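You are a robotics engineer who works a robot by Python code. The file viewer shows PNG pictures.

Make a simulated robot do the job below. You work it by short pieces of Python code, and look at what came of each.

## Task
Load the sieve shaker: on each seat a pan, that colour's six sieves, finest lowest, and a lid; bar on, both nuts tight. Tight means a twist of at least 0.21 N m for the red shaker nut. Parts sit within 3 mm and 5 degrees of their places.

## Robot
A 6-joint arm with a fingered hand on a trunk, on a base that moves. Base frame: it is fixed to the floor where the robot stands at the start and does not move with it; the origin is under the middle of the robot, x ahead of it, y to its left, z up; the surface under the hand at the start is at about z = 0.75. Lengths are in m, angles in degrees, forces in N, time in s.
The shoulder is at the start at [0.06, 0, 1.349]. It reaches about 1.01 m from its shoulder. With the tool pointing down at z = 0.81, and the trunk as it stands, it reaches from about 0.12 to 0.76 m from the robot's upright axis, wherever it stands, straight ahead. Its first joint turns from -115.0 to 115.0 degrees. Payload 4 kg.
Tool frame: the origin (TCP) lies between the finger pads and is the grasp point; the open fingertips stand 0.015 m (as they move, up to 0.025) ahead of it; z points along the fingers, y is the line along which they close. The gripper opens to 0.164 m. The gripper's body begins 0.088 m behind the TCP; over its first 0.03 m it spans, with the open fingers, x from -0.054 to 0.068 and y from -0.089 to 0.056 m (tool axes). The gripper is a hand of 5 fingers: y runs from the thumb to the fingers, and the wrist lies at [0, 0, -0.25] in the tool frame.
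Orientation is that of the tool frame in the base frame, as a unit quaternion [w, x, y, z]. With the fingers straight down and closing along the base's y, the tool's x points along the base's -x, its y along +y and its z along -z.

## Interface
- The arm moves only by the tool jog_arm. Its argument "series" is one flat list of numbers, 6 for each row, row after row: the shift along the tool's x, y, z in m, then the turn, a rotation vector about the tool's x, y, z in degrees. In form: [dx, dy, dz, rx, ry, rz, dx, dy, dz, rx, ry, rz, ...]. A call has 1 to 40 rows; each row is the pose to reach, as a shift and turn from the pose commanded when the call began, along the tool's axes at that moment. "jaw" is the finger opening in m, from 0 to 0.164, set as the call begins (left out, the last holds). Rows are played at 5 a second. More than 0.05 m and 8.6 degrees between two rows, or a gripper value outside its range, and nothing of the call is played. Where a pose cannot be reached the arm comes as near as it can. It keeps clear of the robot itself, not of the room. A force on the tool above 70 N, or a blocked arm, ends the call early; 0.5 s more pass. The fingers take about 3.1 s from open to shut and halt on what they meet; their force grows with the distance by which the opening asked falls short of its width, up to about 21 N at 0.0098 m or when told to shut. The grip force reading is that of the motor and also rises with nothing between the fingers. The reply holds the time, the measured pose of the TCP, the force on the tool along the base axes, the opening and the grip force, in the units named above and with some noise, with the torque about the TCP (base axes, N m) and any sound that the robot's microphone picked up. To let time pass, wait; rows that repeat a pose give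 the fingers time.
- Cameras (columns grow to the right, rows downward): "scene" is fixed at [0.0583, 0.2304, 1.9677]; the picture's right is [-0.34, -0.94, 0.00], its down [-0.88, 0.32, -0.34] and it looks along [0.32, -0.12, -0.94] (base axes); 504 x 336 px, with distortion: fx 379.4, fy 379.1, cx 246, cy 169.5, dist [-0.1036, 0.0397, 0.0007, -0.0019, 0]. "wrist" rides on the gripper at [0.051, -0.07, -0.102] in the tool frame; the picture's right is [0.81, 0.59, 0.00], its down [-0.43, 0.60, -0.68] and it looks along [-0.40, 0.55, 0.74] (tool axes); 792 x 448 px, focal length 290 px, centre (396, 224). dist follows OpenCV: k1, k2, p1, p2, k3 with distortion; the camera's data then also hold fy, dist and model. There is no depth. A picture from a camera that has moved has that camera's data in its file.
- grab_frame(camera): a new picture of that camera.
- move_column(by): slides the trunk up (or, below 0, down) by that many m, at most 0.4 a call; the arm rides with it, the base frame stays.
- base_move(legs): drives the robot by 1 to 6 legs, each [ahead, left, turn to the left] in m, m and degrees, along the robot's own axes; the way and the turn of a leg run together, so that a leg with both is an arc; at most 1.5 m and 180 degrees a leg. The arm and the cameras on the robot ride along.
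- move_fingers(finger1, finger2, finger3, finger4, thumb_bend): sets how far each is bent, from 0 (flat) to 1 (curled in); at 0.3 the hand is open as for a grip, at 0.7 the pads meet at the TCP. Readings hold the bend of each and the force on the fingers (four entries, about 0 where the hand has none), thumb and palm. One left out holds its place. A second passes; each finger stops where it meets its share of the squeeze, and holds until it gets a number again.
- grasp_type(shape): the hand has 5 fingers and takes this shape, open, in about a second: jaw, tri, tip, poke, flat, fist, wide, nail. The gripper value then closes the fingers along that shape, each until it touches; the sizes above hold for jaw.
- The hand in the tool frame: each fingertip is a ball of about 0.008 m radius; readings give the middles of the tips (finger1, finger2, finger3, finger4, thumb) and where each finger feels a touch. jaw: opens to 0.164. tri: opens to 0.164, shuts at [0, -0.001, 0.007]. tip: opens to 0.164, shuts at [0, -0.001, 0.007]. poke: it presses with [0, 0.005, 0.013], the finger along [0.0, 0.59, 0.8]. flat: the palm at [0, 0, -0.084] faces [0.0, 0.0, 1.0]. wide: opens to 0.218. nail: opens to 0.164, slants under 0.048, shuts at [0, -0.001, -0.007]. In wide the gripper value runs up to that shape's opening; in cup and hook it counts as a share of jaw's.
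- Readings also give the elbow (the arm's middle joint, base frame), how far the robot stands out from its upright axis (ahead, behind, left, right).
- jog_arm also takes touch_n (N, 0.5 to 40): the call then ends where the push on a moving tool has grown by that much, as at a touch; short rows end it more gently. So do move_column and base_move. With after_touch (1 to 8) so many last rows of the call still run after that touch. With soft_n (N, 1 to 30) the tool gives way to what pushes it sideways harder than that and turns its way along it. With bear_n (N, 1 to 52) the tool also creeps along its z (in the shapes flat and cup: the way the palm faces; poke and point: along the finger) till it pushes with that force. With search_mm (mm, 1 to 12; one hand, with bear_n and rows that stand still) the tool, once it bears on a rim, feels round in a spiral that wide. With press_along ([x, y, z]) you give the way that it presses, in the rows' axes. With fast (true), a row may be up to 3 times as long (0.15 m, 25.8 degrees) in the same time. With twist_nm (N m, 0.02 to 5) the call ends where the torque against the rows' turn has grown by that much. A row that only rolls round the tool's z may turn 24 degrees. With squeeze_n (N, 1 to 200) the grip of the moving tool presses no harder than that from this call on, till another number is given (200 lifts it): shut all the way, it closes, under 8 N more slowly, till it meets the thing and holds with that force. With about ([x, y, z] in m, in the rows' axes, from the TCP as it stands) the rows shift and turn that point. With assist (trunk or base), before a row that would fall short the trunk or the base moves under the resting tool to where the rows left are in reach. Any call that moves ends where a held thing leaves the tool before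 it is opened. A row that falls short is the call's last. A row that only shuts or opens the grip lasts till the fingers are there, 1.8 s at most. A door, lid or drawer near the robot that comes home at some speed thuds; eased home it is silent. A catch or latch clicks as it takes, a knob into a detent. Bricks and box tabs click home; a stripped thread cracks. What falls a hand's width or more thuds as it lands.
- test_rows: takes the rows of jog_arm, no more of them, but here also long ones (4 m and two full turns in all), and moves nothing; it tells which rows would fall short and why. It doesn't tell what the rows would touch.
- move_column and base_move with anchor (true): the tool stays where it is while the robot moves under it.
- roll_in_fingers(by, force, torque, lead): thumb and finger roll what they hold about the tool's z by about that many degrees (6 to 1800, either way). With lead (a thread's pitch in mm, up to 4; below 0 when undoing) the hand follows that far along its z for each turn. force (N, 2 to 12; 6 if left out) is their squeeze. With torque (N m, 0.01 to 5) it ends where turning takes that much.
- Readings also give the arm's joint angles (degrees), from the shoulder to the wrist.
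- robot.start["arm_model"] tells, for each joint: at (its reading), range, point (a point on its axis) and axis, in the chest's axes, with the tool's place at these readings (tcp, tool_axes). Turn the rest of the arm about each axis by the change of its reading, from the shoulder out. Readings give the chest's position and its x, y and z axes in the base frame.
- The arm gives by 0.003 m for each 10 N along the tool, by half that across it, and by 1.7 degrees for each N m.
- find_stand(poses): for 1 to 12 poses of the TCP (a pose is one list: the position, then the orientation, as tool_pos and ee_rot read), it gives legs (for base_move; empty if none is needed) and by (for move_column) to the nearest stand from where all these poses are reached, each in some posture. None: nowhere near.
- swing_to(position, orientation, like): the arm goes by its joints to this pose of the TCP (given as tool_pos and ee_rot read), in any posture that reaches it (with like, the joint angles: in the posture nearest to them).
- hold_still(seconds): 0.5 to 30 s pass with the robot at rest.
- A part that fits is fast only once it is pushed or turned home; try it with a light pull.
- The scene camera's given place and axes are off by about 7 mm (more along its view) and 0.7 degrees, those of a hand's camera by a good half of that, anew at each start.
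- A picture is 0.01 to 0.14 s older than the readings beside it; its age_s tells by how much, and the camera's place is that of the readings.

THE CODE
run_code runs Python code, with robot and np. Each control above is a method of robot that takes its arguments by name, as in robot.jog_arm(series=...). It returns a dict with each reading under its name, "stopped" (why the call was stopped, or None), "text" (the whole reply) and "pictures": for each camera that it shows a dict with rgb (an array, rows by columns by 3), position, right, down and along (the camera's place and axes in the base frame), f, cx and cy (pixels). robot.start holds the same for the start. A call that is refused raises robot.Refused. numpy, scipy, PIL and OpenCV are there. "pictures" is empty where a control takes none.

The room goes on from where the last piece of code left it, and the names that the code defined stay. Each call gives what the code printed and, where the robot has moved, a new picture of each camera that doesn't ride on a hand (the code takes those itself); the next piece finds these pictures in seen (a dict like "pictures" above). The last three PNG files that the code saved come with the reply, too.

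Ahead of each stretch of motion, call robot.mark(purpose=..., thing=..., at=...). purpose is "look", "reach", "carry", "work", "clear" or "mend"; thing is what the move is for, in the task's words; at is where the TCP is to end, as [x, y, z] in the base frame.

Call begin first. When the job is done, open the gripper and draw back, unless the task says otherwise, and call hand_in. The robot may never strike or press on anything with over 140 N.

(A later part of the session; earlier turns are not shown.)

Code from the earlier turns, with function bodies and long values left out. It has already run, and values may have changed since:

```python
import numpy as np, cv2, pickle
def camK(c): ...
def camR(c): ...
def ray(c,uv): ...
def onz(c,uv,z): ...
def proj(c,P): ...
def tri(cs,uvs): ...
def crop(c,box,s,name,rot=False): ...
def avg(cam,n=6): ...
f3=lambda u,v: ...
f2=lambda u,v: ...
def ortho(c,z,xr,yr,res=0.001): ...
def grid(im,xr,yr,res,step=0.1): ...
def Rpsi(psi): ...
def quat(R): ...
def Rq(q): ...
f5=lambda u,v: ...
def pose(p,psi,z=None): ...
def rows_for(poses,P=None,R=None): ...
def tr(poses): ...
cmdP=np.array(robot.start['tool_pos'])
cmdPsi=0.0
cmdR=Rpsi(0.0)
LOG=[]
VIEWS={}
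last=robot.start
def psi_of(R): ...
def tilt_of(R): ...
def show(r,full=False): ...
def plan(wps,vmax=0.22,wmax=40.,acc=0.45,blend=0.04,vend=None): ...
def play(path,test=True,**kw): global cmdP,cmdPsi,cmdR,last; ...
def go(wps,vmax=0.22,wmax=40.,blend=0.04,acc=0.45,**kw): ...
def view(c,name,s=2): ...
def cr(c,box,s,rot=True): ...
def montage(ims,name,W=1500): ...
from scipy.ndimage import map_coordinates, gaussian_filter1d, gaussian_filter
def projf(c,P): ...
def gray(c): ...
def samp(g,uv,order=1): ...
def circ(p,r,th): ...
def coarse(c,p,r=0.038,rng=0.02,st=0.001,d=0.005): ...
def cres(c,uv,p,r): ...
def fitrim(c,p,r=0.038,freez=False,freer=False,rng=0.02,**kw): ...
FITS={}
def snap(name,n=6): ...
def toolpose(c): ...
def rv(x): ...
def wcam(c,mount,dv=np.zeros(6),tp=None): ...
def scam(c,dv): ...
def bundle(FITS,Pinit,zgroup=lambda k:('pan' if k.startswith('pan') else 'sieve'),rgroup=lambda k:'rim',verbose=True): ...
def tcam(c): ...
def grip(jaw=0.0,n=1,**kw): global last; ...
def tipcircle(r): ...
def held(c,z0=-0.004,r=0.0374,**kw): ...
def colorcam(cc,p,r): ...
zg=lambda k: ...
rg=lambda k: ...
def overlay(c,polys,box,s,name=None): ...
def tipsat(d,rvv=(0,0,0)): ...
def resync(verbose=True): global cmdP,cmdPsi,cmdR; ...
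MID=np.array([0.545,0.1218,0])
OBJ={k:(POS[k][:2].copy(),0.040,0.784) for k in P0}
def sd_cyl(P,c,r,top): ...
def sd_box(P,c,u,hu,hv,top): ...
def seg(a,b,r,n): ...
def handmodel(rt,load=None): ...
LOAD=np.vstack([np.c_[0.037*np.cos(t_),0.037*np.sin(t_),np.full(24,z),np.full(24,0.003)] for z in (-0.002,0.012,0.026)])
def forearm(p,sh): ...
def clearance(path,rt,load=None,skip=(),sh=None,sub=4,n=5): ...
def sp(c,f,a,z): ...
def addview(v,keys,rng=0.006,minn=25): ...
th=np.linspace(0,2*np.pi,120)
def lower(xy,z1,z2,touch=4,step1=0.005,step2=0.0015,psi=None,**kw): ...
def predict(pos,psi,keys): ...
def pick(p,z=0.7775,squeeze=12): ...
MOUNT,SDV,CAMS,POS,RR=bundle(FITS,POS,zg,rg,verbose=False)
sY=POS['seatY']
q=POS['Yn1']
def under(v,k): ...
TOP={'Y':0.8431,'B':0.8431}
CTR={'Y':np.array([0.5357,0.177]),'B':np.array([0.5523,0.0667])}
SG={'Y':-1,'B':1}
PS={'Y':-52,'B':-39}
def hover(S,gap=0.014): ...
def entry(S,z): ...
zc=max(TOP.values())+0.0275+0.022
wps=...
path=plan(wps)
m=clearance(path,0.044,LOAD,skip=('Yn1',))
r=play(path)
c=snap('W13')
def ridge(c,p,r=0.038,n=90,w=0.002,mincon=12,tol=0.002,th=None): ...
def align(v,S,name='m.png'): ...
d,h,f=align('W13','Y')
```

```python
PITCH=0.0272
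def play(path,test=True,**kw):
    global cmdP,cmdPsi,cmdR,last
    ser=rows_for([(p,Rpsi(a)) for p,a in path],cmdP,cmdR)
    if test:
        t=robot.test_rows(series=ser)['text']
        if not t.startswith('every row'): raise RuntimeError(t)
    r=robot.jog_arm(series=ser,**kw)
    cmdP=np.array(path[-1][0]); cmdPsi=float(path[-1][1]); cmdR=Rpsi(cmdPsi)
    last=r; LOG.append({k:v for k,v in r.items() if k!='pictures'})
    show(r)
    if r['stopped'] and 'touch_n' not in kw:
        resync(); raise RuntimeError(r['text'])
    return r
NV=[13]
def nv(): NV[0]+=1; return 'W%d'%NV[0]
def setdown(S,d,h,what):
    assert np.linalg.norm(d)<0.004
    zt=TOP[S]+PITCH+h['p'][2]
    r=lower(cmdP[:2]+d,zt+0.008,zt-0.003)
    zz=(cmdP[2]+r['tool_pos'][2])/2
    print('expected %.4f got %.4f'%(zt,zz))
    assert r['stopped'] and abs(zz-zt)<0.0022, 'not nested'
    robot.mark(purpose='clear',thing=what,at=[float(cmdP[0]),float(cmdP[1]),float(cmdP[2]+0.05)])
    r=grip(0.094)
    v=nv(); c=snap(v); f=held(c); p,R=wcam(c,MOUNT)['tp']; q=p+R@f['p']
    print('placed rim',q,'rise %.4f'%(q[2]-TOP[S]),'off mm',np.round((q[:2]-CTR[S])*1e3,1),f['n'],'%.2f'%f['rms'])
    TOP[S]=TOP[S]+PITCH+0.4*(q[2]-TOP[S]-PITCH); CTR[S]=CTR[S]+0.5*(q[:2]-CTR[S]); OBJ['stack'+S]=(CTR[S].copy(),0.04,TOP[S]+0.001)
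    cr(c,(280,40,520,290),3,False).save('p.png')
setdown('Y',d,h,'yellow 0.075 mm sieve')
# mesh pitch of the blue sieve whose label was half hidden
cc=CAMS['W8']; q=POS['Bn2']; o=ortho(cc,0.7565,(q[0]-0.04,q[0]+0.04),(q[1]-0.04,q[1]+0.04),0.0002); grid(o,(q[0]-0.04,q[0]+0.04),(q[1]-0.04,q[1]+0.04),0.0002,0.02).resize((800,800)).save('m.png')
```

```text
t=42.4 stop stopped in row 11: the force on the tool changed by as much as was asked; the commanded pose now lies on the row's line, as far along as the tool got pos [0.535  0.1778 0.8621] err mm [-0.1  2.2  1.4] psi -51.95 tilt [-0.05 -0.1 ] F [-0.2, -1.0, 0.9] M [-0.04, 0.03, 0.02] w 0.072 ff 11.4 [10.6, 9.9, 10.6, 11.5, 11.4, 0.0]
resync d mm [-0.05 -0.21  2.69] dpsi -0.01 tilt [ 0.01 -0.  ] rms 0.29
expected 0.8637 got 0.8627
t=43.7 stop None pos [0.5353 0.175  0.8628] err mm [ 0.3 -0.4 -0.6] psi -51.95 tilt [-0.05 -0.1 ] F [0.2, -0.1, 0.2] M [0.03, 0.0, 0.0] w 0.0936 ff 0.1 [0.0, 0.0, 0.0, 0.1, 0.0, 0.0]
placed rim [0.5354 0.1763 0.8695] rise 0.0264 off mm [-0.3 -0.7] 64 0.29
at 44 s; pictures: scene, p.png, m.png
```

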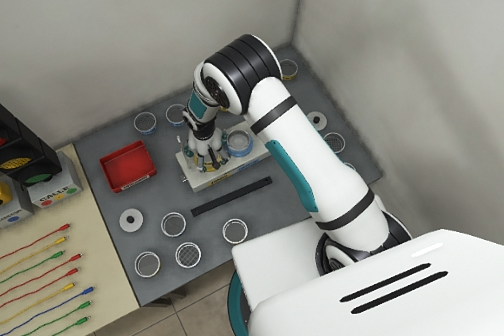

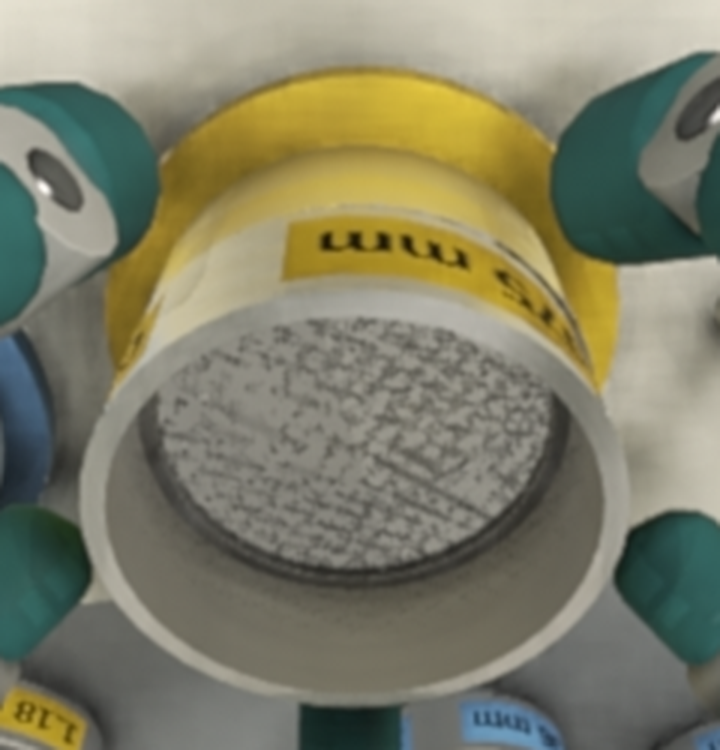

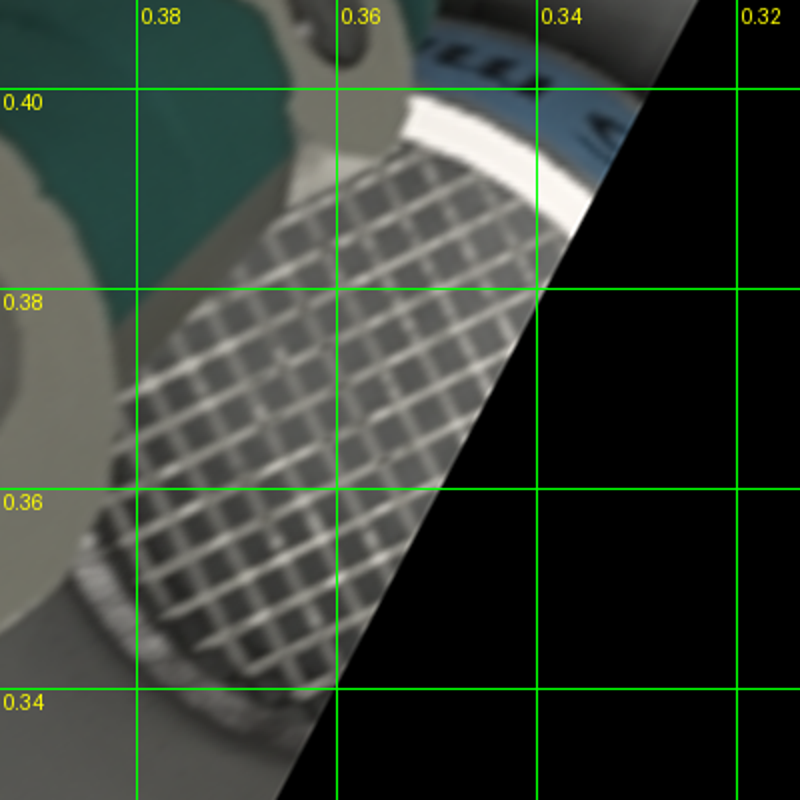

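```python
PITCH=0.027
def exit_(S):
    z=max(TOP.values())+0.043
    return [(cmdP[0],cmdP[1],z,cmdPsi,0.018),sp(CTR[S],-0.03,SG[S]*0.04,z)+(cmdPsi,0.03)],z
def reach(k,wps,what,minc=0.004,rt=0.055,**kw):
    q=POS[k]; path=plan(wps); m=clearance(path,rt,skip=()); assert m>minc
    robot.mark(purpose='reach',thing=what,at=[float(q[0]),float(q[1]),0.778])
    r=play(path,**kw); v=nv(); c=snap(v); f=under(v,k); view(c,'w.png',1)
    return v,f
q=POS['Br2']; e,z=exit_('Y')
wps=e+[(q[0]+0.012,q[1]+0.03,0.86,-44,0.04),(q[0],q[1],0.825,-43)]
v,f=reach('Br2',wps,'blue 2.00 mm sieve'); FITS[v,'Br2']=f
assert f['n']>50 and np.linalg.norm(f['p']-POS['Br2'])<0.004
r=pick(f['p'])
zc=max(TOP.values())+0.0275+0.02
wps=[(cmdP[0],cmdP[1]+0.01,0.85,cmdPsi,0.05),sp(CTR['B'],-0.12,-0.02,zc-0.01)+(-41,0.06),sp(CTR['B'],-0.02,0.03,zc-0.005)+(PS['B'],0.03),sp(CTR['B'],0,0,hover('B'))+(PS['B'],)]
path=plan(wps); m=clearance(path,0.044,LOAD,skip=('Br2',))
clearance(np.array([np.r_[CTR['B'],TOP['B']+0.021,PS['B']]]*2),0.055,skip=('stackB',),n=3)
```

```text
rows 15 clear: stackY 5mm@0.0#29, rodL 10mm@2.2#21, stackB 13mm@0.0#59, rodR 25mm@6.5#36, Br2 28mm@15.0#14
t=47.8 stop None pos [ 0.3416 -0.2382  0.8231] err mm [ 2.1  1.7 -1.9] psi -43.43 tilt [0. 0.] F [-0.2, 0.8, -0.9] M [-0.01, 0.01, -0.02] w 0.0935 ff 0.0 [0.0, 0.1, 0.0, 0.0, 0.0, 0.1]
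under Br2 [ 0.3398 -0.2404  0.7832] d [ 0.3 -0.5 -0.1] 87 0.14
t=48.9 stop None pos [ 0.3404 -0.2404  0.7787] err mm [0.6 0.  1.2] psi -43.28 tilt [0.08 0.21] F [-0.1, 1.0, 0.0] M [-0.03, -0.02, -0.04] w 0.0935 ff 0.1 [0.0, 0.1, 0.0, 0.1, 0.0, 0.0]
t=50.2 stop None pos [ 0.3408 -0.2404  0.7791] err mm [1.  0.  1.6] psi -43.43 tilt [0.08 0.21] F [0.2, -0.5, 0.5] M [0.01, 0.01, -0.03] w 0.0726 ff 11.9 [4.5, 4.3, 4.2, 4.0, 4.6, 0.0]
tips [0.0006 0.     0.0441]
rows 15 clear: rodR 11mm@15.0#75, stackB 12mm@15.0#136, stackY 16mm@13.2#29, Br1 18mm@0.0#40, shaker 48mm@15.0#136
rows 1 clear: stackY 5mm@0.0#26, rodR 11mm@0.0#75, shaker 41mm@0.0#14
at 50 s; pictures: scene, w.png
```

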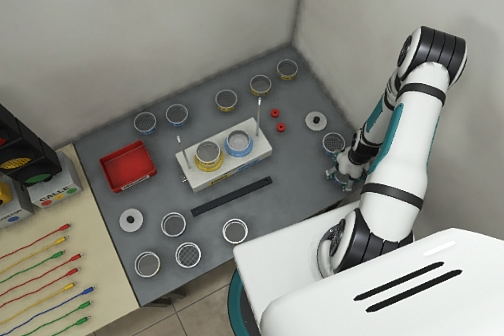

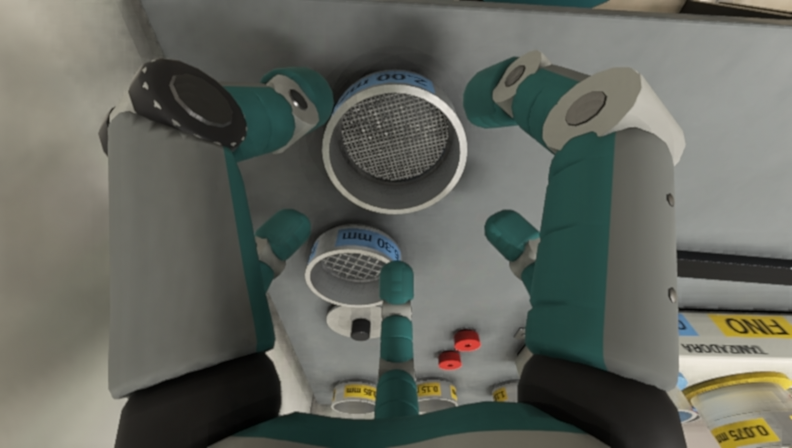

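```python
def carry(k,S,wps,what,minc=0.008):
    path=plan(wps); m=clearance(path,0.044,LOAD,skip=(k,)); assert m>minc
    robot.mark(purpose='carry',thing=what,at=[float(CTR[S][0]),float(CTR[S][1]),float(TOP[S]+PITCH-0.006)])
    r=play(path); OBJ.pop(k); v=nv(); c=snap(v)
    d,h,f=align(v,S); return d,h,f
d,h,f=carry('Br2','B',wps,'blue 2.00 mm sieve onto the blue pan')
assert f is not None and f['n']>20 and f['rms']<0.35 and np.linalg.norm(f['p'][:2]-CTR['B'])<0.002
setdown('B',d,h,'blue 2.00 mm sieve')
```

```text
rows 15 clear: rodR 11mm@15.0#75, stackB 12mm@15.0#136, stackY 16mm@13.2#29, Br1 18mm@0.0#40, shaker 48mm@15.0#136
t=54.8 stop None pos [0.554  0.0638 0.8876] err mm [ 1.7 -2.9  3. ] psi -39.41 tilt [0.15 0.43] F [0.0, -0.2, -0.5] M [-0.04, 0.02, -0.01] w 0.0718 ff 11.8 [10.8, 10.6, 9.7, 10.8, 11.2, 0.1]
held [ 0.0008 -0.0001 -0.0053] 53 0.22 centre [0.5531 0.065  0.8921]
arc [0.5514 0.0673 0.8431] 44 0.15 vs known [-0.9  0.6]
shift mm [-1.7  2.3]
t=57.5 stop None pos [0.5523 0.0688 0.8657] err mm [ 1.7 -0.2  3.9] psi -39.41 tilt [0.15 0.43] F [-0.2, -1.8, -0.7] M [0.01, 0.02, 0.01] w 0.0717 ff 12.1 [10.9, 10.5, 9.6, 10.8, 12.5, 0.0]
resync d mm [ 1.73 -1.25  2.53] dpsi -0.26 tilt [0.2  0.21] rms 0.28
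expected 0.8648 got 0.8650
Traceback (most recent call last):
  File "code39", line 9, in <module>
    setdown('B',d,h,'blue 2.00 mm sieve')
    ~~~~~~~^^^^^^^^^^^^^^^^^^^^^^^^^^^^^^
  File "code37", line 24, in setdown
    assert r['stopped'] and abs(zz-zt)<0.0022, 'not nested'
           ^^^^^^^^^^^^^^^^^^^^^^^^^^^^^^^^^^
AssertionError: not nested
at 58 s; pictures: scene, m.png
```

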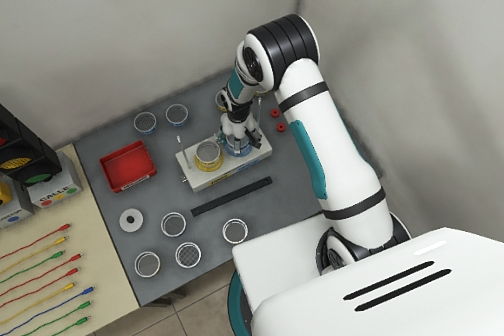

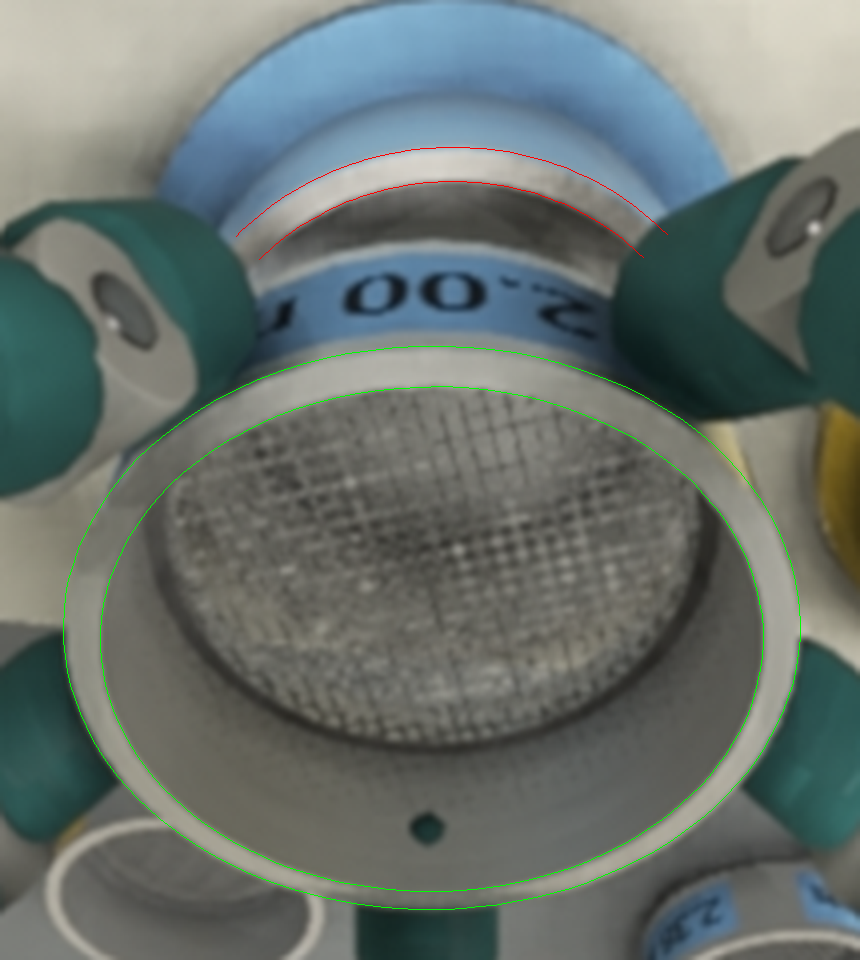

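```python
c=snap(nv()); h=held(c); p,R=wcam(c,MOUNT)['tp']; ctr=p+R@h['p']; print(ctr,CTR['B'],cmdP,h['p'])
xy=cmdP[:2]+np.clip(CTR['B']-ctr[:2],-0.001,0.001)
path=[(np.r_[xy,cmdP[2]-0.0012*i],PS['B']) for i in range(1,5)]
r=play(path,touch_n=3); resync(); print(r['stopped'])
```

```text
[0.552  0.0682 0.8704] [0.5523 0.0667] [0.5524 0.0678 0.8643] [ 0.0007 -0.0002 -0.0053]
t=58.7 stop stopped in row 3: the force on the tool changed by as much as was asked; the commanded pose now lies on the row's line, as far along as the tool got pos [0.554  0.0682 0.8651] err mm [1.3 1.4 5.6] psi -38.90 tilt [-0.15 -0.07] F [-0.4, 0.6, 0.7] M [0.03, -0.03, -0.03] w 0.0717 ff 11.6 [11.7, 10.7, 10.0, 11.0, 12.5, 0.0]
resync d mm [ 0.01 -0.14  3.76] dpsi 0.01 tilt [-0.02 -0.03] rms 0.29
stopped in row 3: the force on the tool changed by as much as was asked; the commanded pose now lies on the row's line, as far along as the tool got
at 59 s; pictures: scene
```

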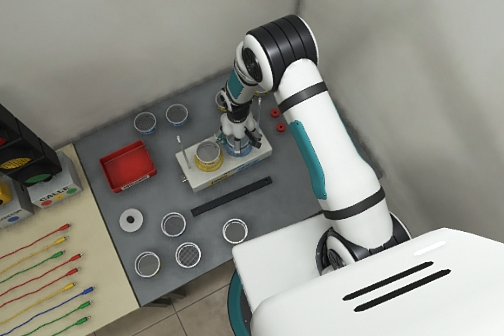

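```python
def release(S,what):
    robot.mark(purpose='clear',thing=what,at=[float(cmdP[0]),float(cmdP[1]),float(cmdP[2]+0.05)])
    r=grip(0.094); resync()
    v=nv(); c=snap(v); f=held(c); p,R=wcam(c,MOUNT)['tp']; q=p+R@f['p']
    print('placed rim',q,'rise %.4f'%(q[2]-TOP[S]),'off mm',np.round((q[:2]-CTR[S])*1e3,1),f['n'],'%.2f'%f['rms'])
    ok=abs(q[2]-TOP[S]-PITCH)<0.0018
    TOP[S]=TOP[S]+PITCH+0.4*(q[2]-TOP[S]-PITCH); CTR[S]=CTR[S]+0.5*(q[:2]-CTR[S]); OBJ['stack'+S]=(CTR[S].copy(),0.04,TOP[S]+0.001)
    cr(c,(280,40,520,290),3,False).save('p.png'); assert ok
def setdown(S,d,h,what):
    assert np.linalg.norm(d)<0.004
    zt=TOP[S]+PITCH+h['p'][2]
    r=lower(cmdP[:2]+d,zt+0.008,zt-0.004)
    zz=(cmdP[2]+r['tool_pos'][2])/2
    print('expected %.4f got %.4f'%(zt,zz))
    assert r['stopped'] and abs(zz-zt)<0.0022, 'not nested'
    release(S,what)
_grip=grip
def pick(p,z=0.7775,squeeze=12):
    resync(False)
    r=go([(p[0],p[1],(cmdP[2]+z)/2,cmdPsi,0.01),(p[0],p[1],z,cmdPsi)],vmax=0.12); resync()
    r=grip(0.0,squeeze_n=squeeze); resync(); print('tips',tipcircle(r)[0]); return r
release('B','blue 2.00 mm sieve')
z=max(TOP.values())+0.045
wps=[(cmdP[0],cmdP[1],z,cmdPsi,0.018),sp(MID,0.0,0.004,z+0.003)+(-45,)]
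path=plan(wps); m=clearance(path,0.055); assert m>0.003
q=POS['Yf2']
robot.mark(purpose='reach',thing='yellow 0.15 mm sieve',at=[float(q[0]),float(q[1]),0.778])
r=play(path)
clearance(np.array([np.r_[cmdP,cmdPsi],np.r_[cmdP+[0.07,0,0],cmdPsi]]),0.055)
r=robot.base_move(legs=[[0.068,0,0]]); last=r; print(r['text']); resync()
```

```text
t=60.1 stop None pos [0.5544 0.0681 0.865 ] err mm [1.7 1.5 1.7] psi -38.90 tilt [-0.18 -0.18] F [0.0, 0.5, 0.5] M [-0.01, -0.01, -0.01] w 0.0934 ff 0.1 [0.0, 0.1, 0.0, 0.1, 0.0, 0.0]
resync d mm [ 0.05  0.08 -0.1 ] dpsi -0.02 tilt [ 0.01 -0.02] rms 0.28
placed rim [0.5523 0.068  0.87  ] rise 0.0269 off mm [0.  1.3] 72 0.46
rows 6 clear: stackY 5mm@0.0#26, stackB 6mm@0.0#14, rodR 11mm@0.0#75, shaker 40mm@0.0#14, rodL 42mm@6.0#21
t=61.7 stop None pos [0.5451 0.1269 0.9185] err mm [0.7 1.1 0.5] psi -45.28 tilt [-0.09 -0.21] F [-0.5, 0.0, -0.9] M [-0.01, -0.02, 0.02] w 0.0935 ff 0.1 [0.0, 0.0, 0.0, 0.0, 0.0, 0.0]
rows 1 clear: stackB 32mm@0.0#59, stackY 32mm@0.0#29, rodL 42mm@0.0#21, rodR 50mm@0.0#51, shaker 95mm@0.0#14
clock: 63.2
tool_pos: [0.6128, 0.124, 0.9185]
ee_rot: [-0.001, 0.384, 0.924, -0.002]
contact_force: [0.3, 0.5, -0.2]
moment: [-0.04, 0.01, 0.01]
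width: 0.0935
finger_force: 0.2
shape: jaw
bend: [0.47, 0.47, 0.47, 0.47, 0.47]
finger forces: [0.1, 0.1, 0.1, 0.1, 0.0, 0.0]
fingertips: [[0.0523, -0.0166, 0.0072], [0.032, 0.0434, 0.0068], [-0.0321, 0.0436, 0.0071], [-0.0528, -0.0162, 0.0072], [0.0003, -0.0551, 0.0069]]
joint angles: [-14.5, 53.6, 0.0, 103.7, 0.1, 22.8, -30.5]
elbow: [0.4244, 0.0772, 1.5275]
trunk travel left (down, up): [-0.877, 0.113]
robot x, y, heading: [0.0707, 0.0031, 0.0]
stands out: [0.631, 0.329, 0.308, 0.308]
chest position: [0.0711, 0.0016, 1.3485]
chest axes: [[1.0, 0.0, -0.0023], [0.0, 1.0, -0.0014], [0.0023, 0.0014, 1.0]]
resync d mm [67.9   0.25  0.11] dpsi -0.12 tilt [-0.13  0.01] rms 0.28
at 63 s; pictures: scene, p.png
```

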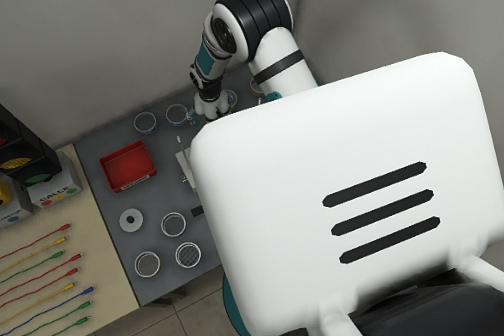

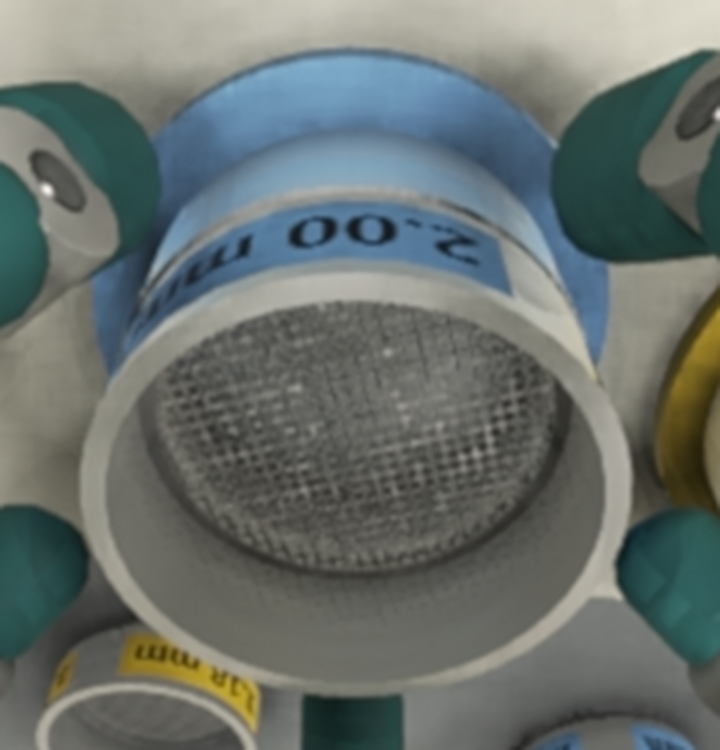

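```python
SEAT={'Y':np.array([0.5357,0.1768]),'B':np.array([0.5521,0.0667])}
q=POS['Yf2']
wps=[(0.71,0.07,0.895,-47,0.06),(q[0]-0.005,q[1]+0.02,0.85,-50,0.03),(q[0],q[1],0.825,-50)]
v,f=reach('Yf2',wps,'yellow 0.15 mm sieve')
assert f['n']>50 and np.linalg.norm(f['p']-POS['Yf2'])<0.005
r=pick(f['p'])
zc=max(TOP.values())+0.0275+0.022
wps=[(cmdP[0]-0.005,cmdP[1]+0.01,0.86,cmdPsi,0.05),sp(CTR['Y'],0.14,-0.07,zc)+(-52,0.07),sp(CTR['Y'],0.015,-0.035,zc)+(PS['Y'],0.03),sp(CTR['Y'],0,0,hover('Y'))+(PS['Y'],)]
path=plan(wps); m=clearance(path,0.044,LOAD,skip=('Yf2',))
```

```text
rows 11 clear: stackB 26mm@2.0#74, Yf2 28mm@11.0#59, stackY 30mm@1.0#14, wallB 36mm@11.0#36, Yf3 38mm@11.0#59
t=65.9 stop None pos [ 0.7669 -0.0988  0.8248] err mm [-0.1 -2.5 -0.2] psi -49.80 tilt [ 0.1  -0.05] F [0.0, -0.9, 0.5] M [-0.01, -0.02, -0.03] w 0.0935 ff 0.1 [0.0, 0.0, 0.0, 0.1, 0.1, 0.0]
under Yf2 [ 0.7668 -0.0956  0.7831] d [-0.3  0.6 -0.2] 89 0.13
t=67.2 stop None pos [ 0.7671 -0.096   0.7773] err mm [ 0.3 -0.4 -0.2] psi -49.80 tilt [ 0.1  -0.05] F [0.1, 0.0, -0.5] M [0.0, 0.01, -0.02] w 0.0935 ff 0.0 [0.0, 0.0, 0.0, 0.0, 0.0, 0.1]
resync d mm [-0.01  0.02  0.03] dpsi -0.00 tilt [0.01 0.  ] rms 0.27
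t=68.9 stop None pos [ 0.7671 -0.0956  0.7768] err mm [ 0.3  0.  -0.7] psi -49.80 tilt [ 0.1  -0.05] F [-0.1, -0.8, -0.7] M [-0.01, -0.02, 0.02] w 0.0707 ff 12.3 [9.8, 9.9, 10.4, 10.4, 10.7, 0.1]
resync d mm [-0.01 -0.07 -0.04] dpsi -0.03 tilt [-0.    0.01] rms 0.28
tips [-0.001   0.0009  0.0434]
rows 14 clear: rodL 11mm@14.0#75, stackY 11mm@14.0#136, stackB 19mm@11.2#151, Yf3 24mm@0.0#54, wallB 40mm@0.0#36
at 69 s; pictures: scene, w.png
```

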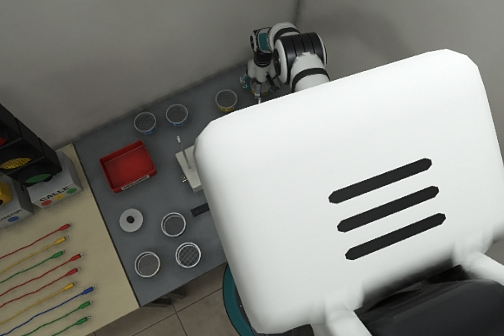

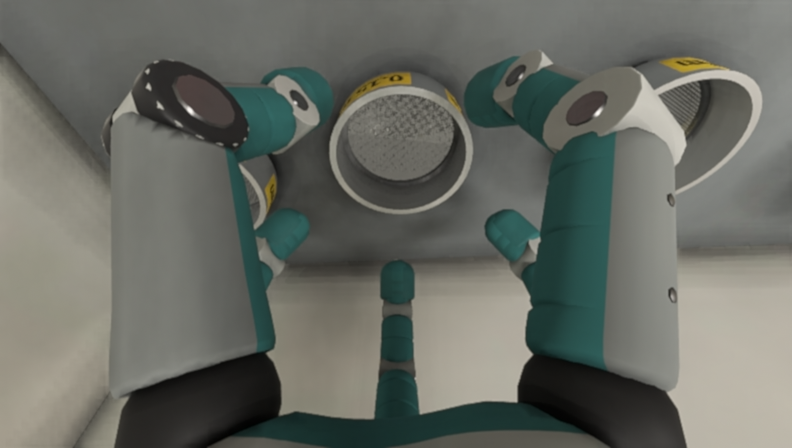

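```python
def place(k,S,wps,what,minc=0.008):
    d,h,f=carry(k,S,wps,what,minc)
    assert f is not None and f['n']>15 and f['rms']<0.4 and np.linalg.norm(f['p'][:2]-CTR[S])<0.0025
    bias=SEAT[S]-CTR[S]; bias*=min(1,0.0005/max(np.linalg.norm(bias),1e-9))
    resync(False)
    setdown(S,d+bias,h,what.split(' onto')[0])
place('Yf2','Y',wps,'yellow 0.15 mm sieve onto the yellow stack')
```

```text
rows 14 clear: rodL 11mm@14.0#75, stackY 11mm@14.0#136, stackB 19mm@11.2#151, Yf3 24mm@0.0#54, wallB 40mm@0.0#36
t=72.2 stop None pos [0.5365 0.1784 0.9131] err mm [0.9 1.7 1.6] psi -51.95 tilt [0.05 0.1 ] F [0.2, -0.2, -0.4] M [-0.01, -0.01, -0.01] w 0.0705 ff 11.9 [9.4, 11.0, 11.2, 11.2, 10.7, 0.0]
held [-0.0007  0.0013 -0.0064] 66 0.27 centre [0.5381 0.178  0.9187]
arc [0.5354 0.1768 0.87  ] 42 0.26 vs known [-0.1  0.1]
shift mm [-2.7 -1.2]
t=75.3 stop stopped in row 12: the force on the tool changed by as much as was asked; the commanded pose now lies on the row's line, as far along as the tool got pos [0.5315 0.1766 0.888 ] err mm [-1.5  1.1  1.4] psi -51.95 tilt [0. 0.] F [0.2, -0.6, -0.6] M [-0.02, -0.04, -0.03] w 0.0705 ff 12.0 [9.6, 11.7, 11.9, 11.4, 10.8, 0.1]
resync d mm [-0.05  0.03  1.39] dpsi 0.00 tilt [-0.01  0.02] rms 0.29
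expected 0.8906 got 0.8880
Traceback (most recent call last):
  File "code43", line 8, in <module>
    place('Yf2','Y',wps,'yellow 0.15 mm sieve onto the yellow stack')
    ~~~~~^^^^^^^^^^^^^^^^^^^^^^^^^^^^^^^^^^^^^^^^^^^^^^^^^^^^^^^^^^^^
  File "code43", line 7, in place
    setdown(S,d+bias,h,what.split(' onto')[0])
    ~~~~~~~^^^^^^^^^^^^^^^^^^^^^^^^^^^^^^^^^^^
  File "code41", line 16, in setdown
    assert r['stopped'] and abs(zz-zt)<0.0022, 'not nested'
           ^^^^^^^^^^^^^^^^^^^^^^^^^^^^^^^^^^
AssertionError: not nested
at 75 s; pictures: scene, m.png
```

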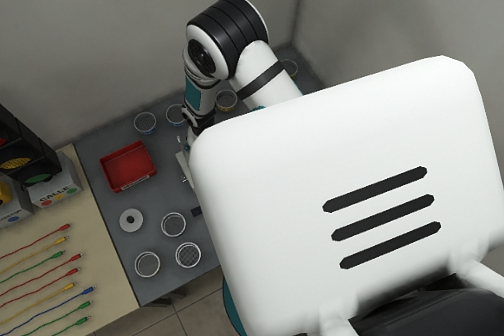

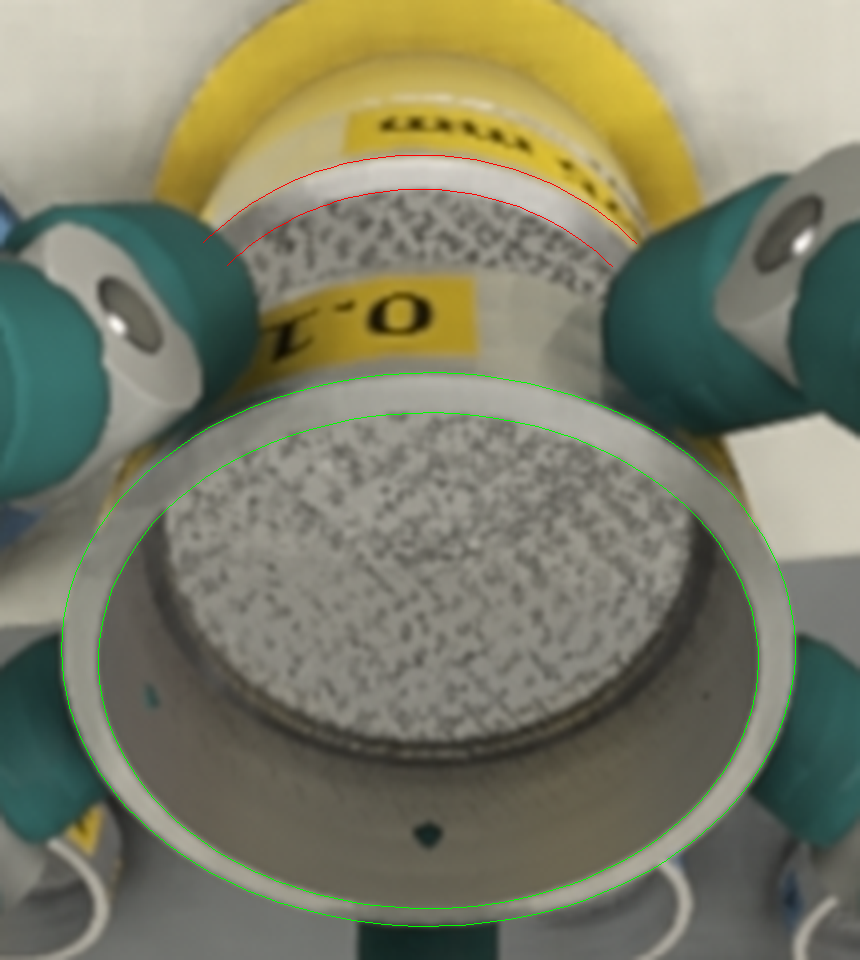

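```python
c=snap(nv()); h=held(c); cc=wcam(c,MOUNT); p,R=cc['tp']; ctr=p+R@h['p']; print(ctr,CTR['Y'],TOP['Y'],cmdP,h['p'],h['rms'])
pl=[(circ(np.r_[SEAT['Y'],0.816],0.0477,th),'red'),(circ(np.r_[SEAT['Y'],0.816],0.0393,th),'red'),(circ(np.r_[SEAT['Y'],0.843],0.0393,th),'red'),(circ(np.r_[SEAT['Y'],0.870],0.0393,th),'red')]
a=overlay(cc,pl,(310,45,485,185),4); b=cr(c,(310,45,485,185),4,False); montage([a,b],'m.png')
```

```text
[0.5339 0.1763 0.8952] [0.5356 0.1767] 0.8699907365627975 [0.533  0.1755 0.888 ] [-0.0007  0.0013 -0.0066] 0.25819644316061174
at 75 s; pictures: m.png
```

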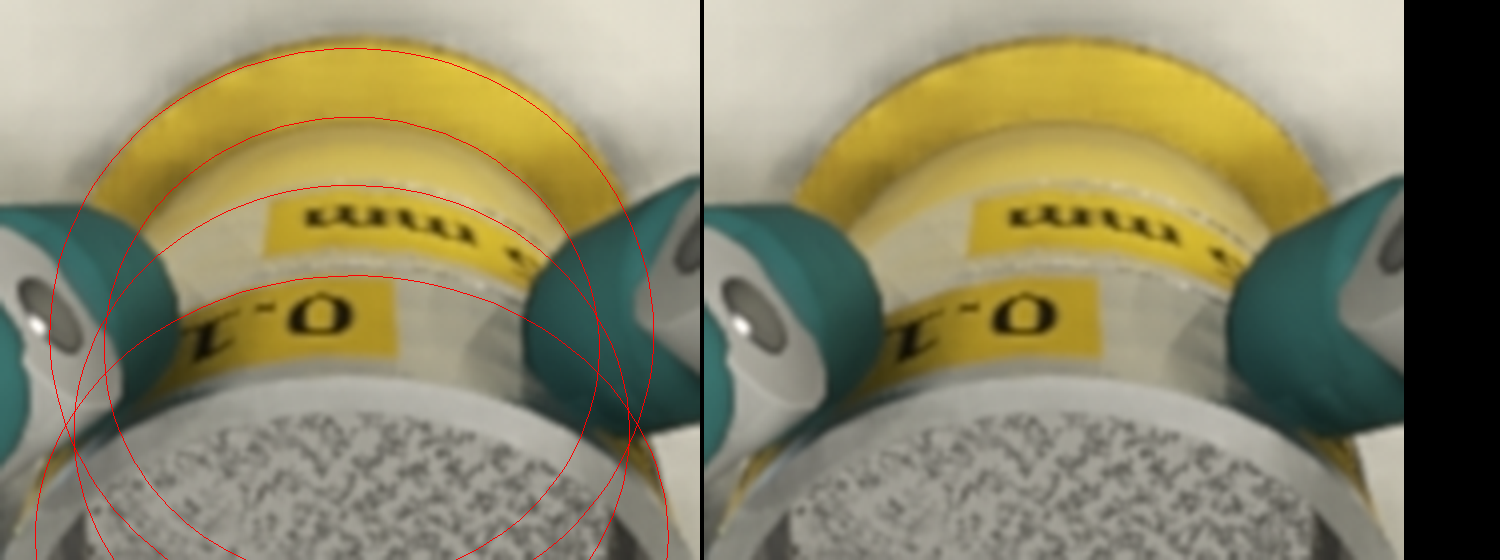

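```python
robot.mark(purpose='carry',thing='yellow 0.15 mm sieve onto the yellow stack',at=[float(cmdP[0]+0.0016),float(cmdP[1]),float(cmdP[2])])
r=play([(cmdP+[0.0008,0.0001,0],cmdPsi),(cmdP+[0.0016,0.0002,0],cmdPsi)]); resync(False)
PITCH=0.0262; TOP['Y']=0.8693; TOP['B']=0.8695
release('Y','yellow 0.15 mm sieve')
cc=wcam(VIEWS['W%d'%NV[0]],MOUNT)
pl=[(circ(np.r_[SEAT['Y'],0.816],0.0477,th),'red')]+[(circ(np.r_[SEAT['Y'],z],0.0393,th),'red') for z in (0.8168,0.843,0.8692,0.8954)]
overlay(cc,pl,(290,45,505,285),4,'m.png')
```

```text
t=75.9 stop None pos [0.5348 0.1754 0.889 ] err mm [ 0.2 -0.3  1. ] psi -51.95 tilt [0.05 0.1 ] F [-0.1, -0.9, -0.4] M [-0.01, 0.0, -0.02] w 0.0705 ff 11.5 [9.6, 11.8, 11.8, 11.3, 10.9, 0.0]
t=77.3 stop None pos [0.5347 0.1754 0.8891] err mm [ 0.2 -0.3  1.2] psi -51.95 tilt [0.05 0.1 ] F [-0.2, 0.1, 0.1] M [0.01, 0.0, 0.0] w 0.0939 ff 0.1 [0.1, 0.0, 0.1, 0.0, 0.0, 0.0]
resync d mm [-0.03 -0.03  0.03] dpsi -0.01 tilt [ 0.02 -0.04] rms 0.26
placed rim [0.536  0.1759 0.8953] rise 0.0260 off mm [ 0.4 -0.7] 62 0.34
at 77 s; pictures: scene, p.png, m.png
```

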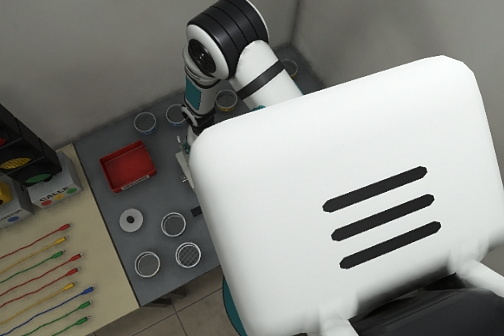

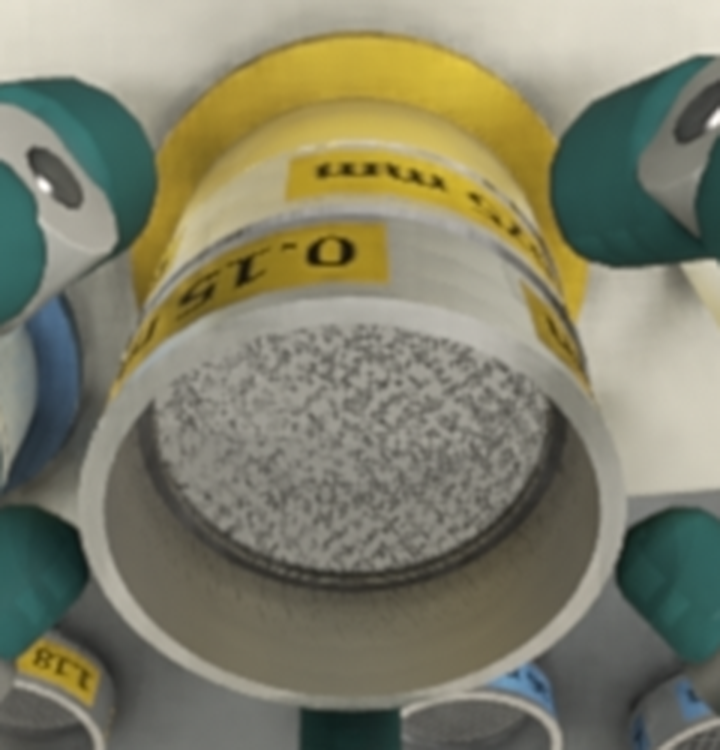

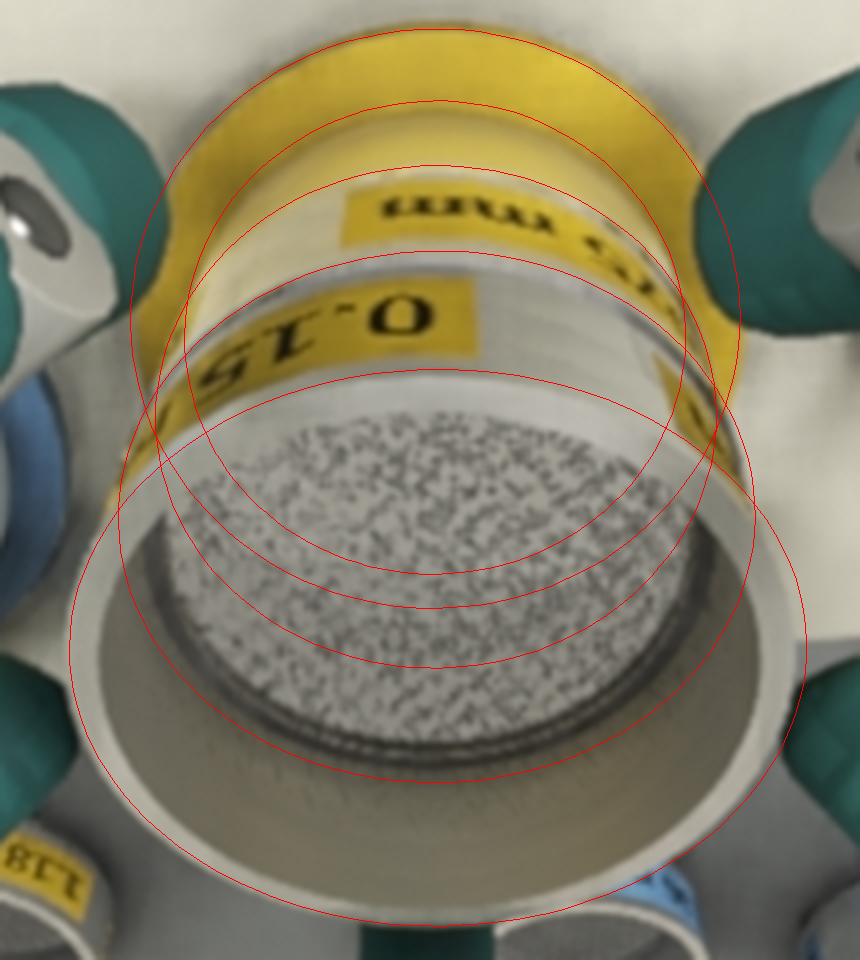

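```python
def place(k,S,wps,what,minc=0.008):
    d,h,f=carry(k,S,wps,what,minc)
    assert f is not None and f['n']>15 and f['rms']<0.45 and np.linalg.norm(f['p'][:2]-CTR[S])<0.0025
    resync(False)
    p,R=wcam(VIEWS['W%d'%NV[0]],MOUNT)['tp']
    e=p[:2]+0.6*(CTR[S]-f['p'][:2])-cmdP[:2]
    low=0.6*CTR[S]+0.4*f['p'][:2]
    bias=SEAT[S]-low; bias*=min(1,0.0005/max(np.linalg.norm(bias),1e-9))
    d=low+bias-(cmdP+R@h['p'])[:2]-0.35*e
    print('hover err',np.round(e*1e3,1),'cmd shift',np.round(d*1e3,1))
    setdown(S,d,h,what.split(' onto')[0])
def setdown(S,d,h,what):
    assert np.linalg.norm(d)<0.004
    zt=TOP[S]+PITCH+h['p'][2]
    r=lower(cmdP[:2]+d,zt+0.008,zt-0.0045)
    zz=(cmdP[2]+r['tool_pos'][2])/2
    print('expected %.4f got %.4f'%(zt,zz))
    assert r['stopped'] and -0.003<zz-zt<0.002, 'not nested'
    release(S,what)
def exit_(S,f=-0.03,a=0.04):
    z=max(TOP.values())+0.043
    return [(cmdP[0],cmdP[1],z,cmdPsi,0.018),sp(CTR[S],f,SG[S]*a,z)+(cmdPsi,0.03)],z
q=POS['Bf2']; e,z=exit_('Y',0.035,0.035)
wps=e+[(q[0]-0.05,q[1]-0.03,0.90,-48,0.05),(q[0],q[1],0.825,-45)]
v,f=reach('Bf2',wps,'blue 2.36 mm sieve')
assert f['n']>50 and np.linalg.norm(f['p']-POS['Bf2'])<0.004
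r=pick(f['p'])
zc=max(TOP.values())+0.0275+0.015
wps=[(cmdP[0]-0.005,cmdP[1]-0.005,0.87,cmdPsi,0.05),sp(CTR['B'],0.13,0.07,zc)+(-41,0.07),sp(CTR['B'],0.02,0.03,zc-0.005)+(PS['B'],0.03),sp(CTR['B'],0,0,hover('B'))+(PS['B'],)]
place('Bf2','B',wps,'blue 2.36 mm sieve onto the blue stack')
```

```text
rows 11 clear: wallB 4mm@11.0#36, stackY 5mm@0.0#44, stackB 11mm@0.0#59, rodL 11mm@0.0#20, Bf2 28mm@11.0#44
t=80.0 stop None pos [0.7515 0.2319 0.8247] err mm [ 0.4  1.1 -0.3] psi -44.82 tilt [-0.26 -0.02] F [0.6, 0.8, -0.3] M [0.04, 0.03, 0.02] w 0.094 ff 0.1 [0.0, 0.0, 0.1, 0.0, 0.1, 0.0]
under Bf2 [0.7522 0.231  0.7831] d [ 1.1  0.2 -0.1] 89 0.13
t=81.0 stop None pos [0.7528 0.2307 0.7782] err mm [ 0.6 -0.3  0.7] psi -44.82 tilt [-0.26 -0.02] F [-0.8, -0.1, -0.2] M [-0.01, 0.01, -0.02] w 0.094 ff 0.1 [0.0, 0.1, 0.0, 0.0, 0.0, 0.0]
resync d mm [-0.05 -0.08 -0.  ] dpsi -0.00 tilt [-0.01 -0.01] rms 0.28
t=82.3 stop None pos [0.7529 0.2308 0.7781] err mm [ 0.7 -0.1  0.6] psi -44.82 tilt [-0.21  0.09] F [-0.2, 0.7, -0.2] M [0.0, 0.02, 0.0] w 0.0718 ff 11.8 [6.0, 6.3, 6.4, 6.5, 6.7, 0.0]
resync d mm [ 0.05 -0.04  0.02] dpsi 0.04 tilt [ 0.02 -0.02] rms 0.27
tips [-0.0005  0.0004  0.0444]
rows 12 clear: wallB 7mm@0.0#36, stackY 9mm@9.0#138, stackB 11mm@12.0#136, rodR 12mm@12.0#75, Bf1 14mm@0.0#25
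Traceback (most recent call last):
  File "code46", line 31, in <module>
    place('Bf2','B',wps,'blue 2.36 mm sieve onto the blue stack')
    ~~~~~^^^^^^^^^^^^^^^^^^^^^^^^^^^^^^^^^^^^^^^^^^^^^^^^^^^^^^^^
  File "code46", line 3, in place
    d,h,f=carry(k,S,wps,what,minc)
          ~~~~~^^^^^^^^^^^^^^^^^^^
  File "code39", line 3, in carry
    path=plan(wps); m=clearance(path,0.044,LOAD,skip=(k,)); assert m>minc
                                                                   ^^^^^^
AssertionError
at 82 s; pictures: scene, w.png
```

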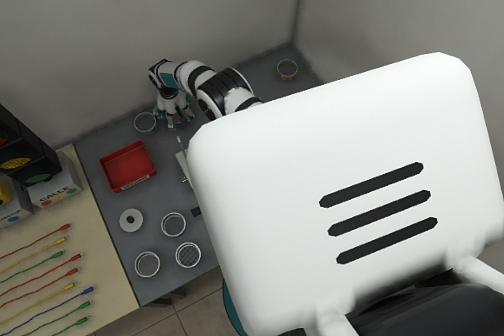

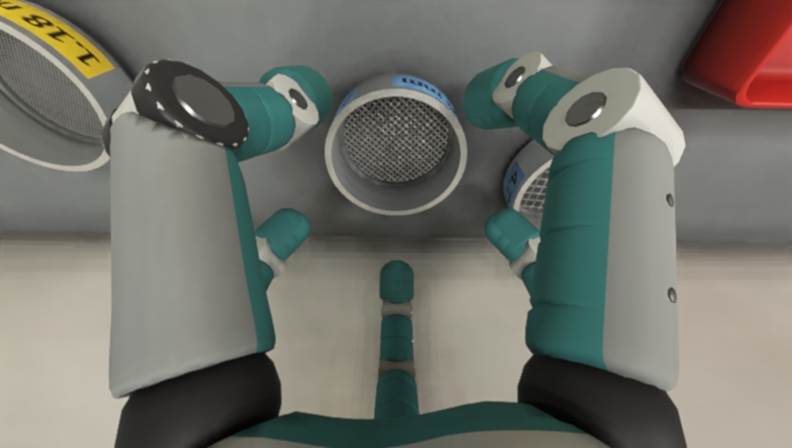

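```python
vb='W%d'%NV[0]; cc=wcam(VIEWS[vb],MOUNT)
a=cr(cc,(0,200,130,300),5,False); b=cr(cc,(670,200,792,300),5,False); c2=cr(cc,(270,215,530,290),5,False)
for v in VIEWS:
    if v[0]=='W' and 'cmd' in VIEWS[v]: print(v,VIEWS[v]['cmd'])
vy=[v for v in VIEWS if v[0]=='W' and abs(VIEWS[v]['cmd'][0][1]+0.096)<0.003 and VIEWS[v]['cmd'][0][0]>0.7][0]
d2=cr(VIEWS[vy],(0,20,130,448),2.2,False); e2=cr(VIEWS['W2'],(230,230,400,430),4.5,False)
montage([a,b,c2,d2,e2],'m.png')
```

```text
W0 (array([ 0.4612, -0.2021,  1.169 ]), 0.0)
W1 (array([ 0.43, -0.13,  0.88]), 45.0)
W2 (array([ 0.475, -0.138,  0.845]), -56.0)
W3 (array([ 0.4771, -0.1305,  0.778 ]), -56.0)
W4 (array([ 0.4771, -0.1305,  0.778 ]), -56.0)
W5 (array([0.5532, 0.0668, 0.862 ]), -34.0)
W6 (array([0.5532, 0.0654, 0.8377]), np.float64(-34.00778913780084))
W7 (array([0.5532, 0.0654, 0.8377]), np.float64(-34.00778913780084))
W8 (array([0.4864, 0.3594, 0.835 ]), 8.0)
W9 (array([0.536 , 0.1763, 0.864 ]), -52.0)
W10 (array([0.5344, 0.1768, 0.8357]), np.float64(-51.979061406986055))
W11 (array([0.5344, 0.1768, 0.8357]), np.float64(-51.979061406986055))
W12 (array([ 0.3296, -0.0054,  0.83  ]), -52.0)
W13 (array([0.5357, 0.177 , 0.8846]), -52.0)
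W14 (array([0.535 , 0.1754, 0.8634]), np.float64(-52.010658811035974))
W15 (array([ 0.3395, -0.2399,  0.825 ]), -43.0)
W16 (array([0.5523, 0.0667, 0.8846]), -39.0)
W17 (array([0.5524, 0.0678, 0.8643]), np.float64(-39.260595050832144))
W18 (array([0.5528, 0.0667, 0.8632]), np.float64(-39.01276732988238))
W19 (array([ 0.767 , -0.0963,  0.825 ]), -50.0)
W20 (array([0.5356, 0.1767, 0.9115]), -52.0)
W21 (array([0.533 , 0.1755, 0.888 ]), np.float64(-51.976191915336024))
W22 (array([0.5345, 0.1757, 0.8879]), np.float64(-51.98620491502528))
W23 (array([0.7511, 0.2308, 0.825 ]), -45.0)
at 82 s; pictures: m.png
```

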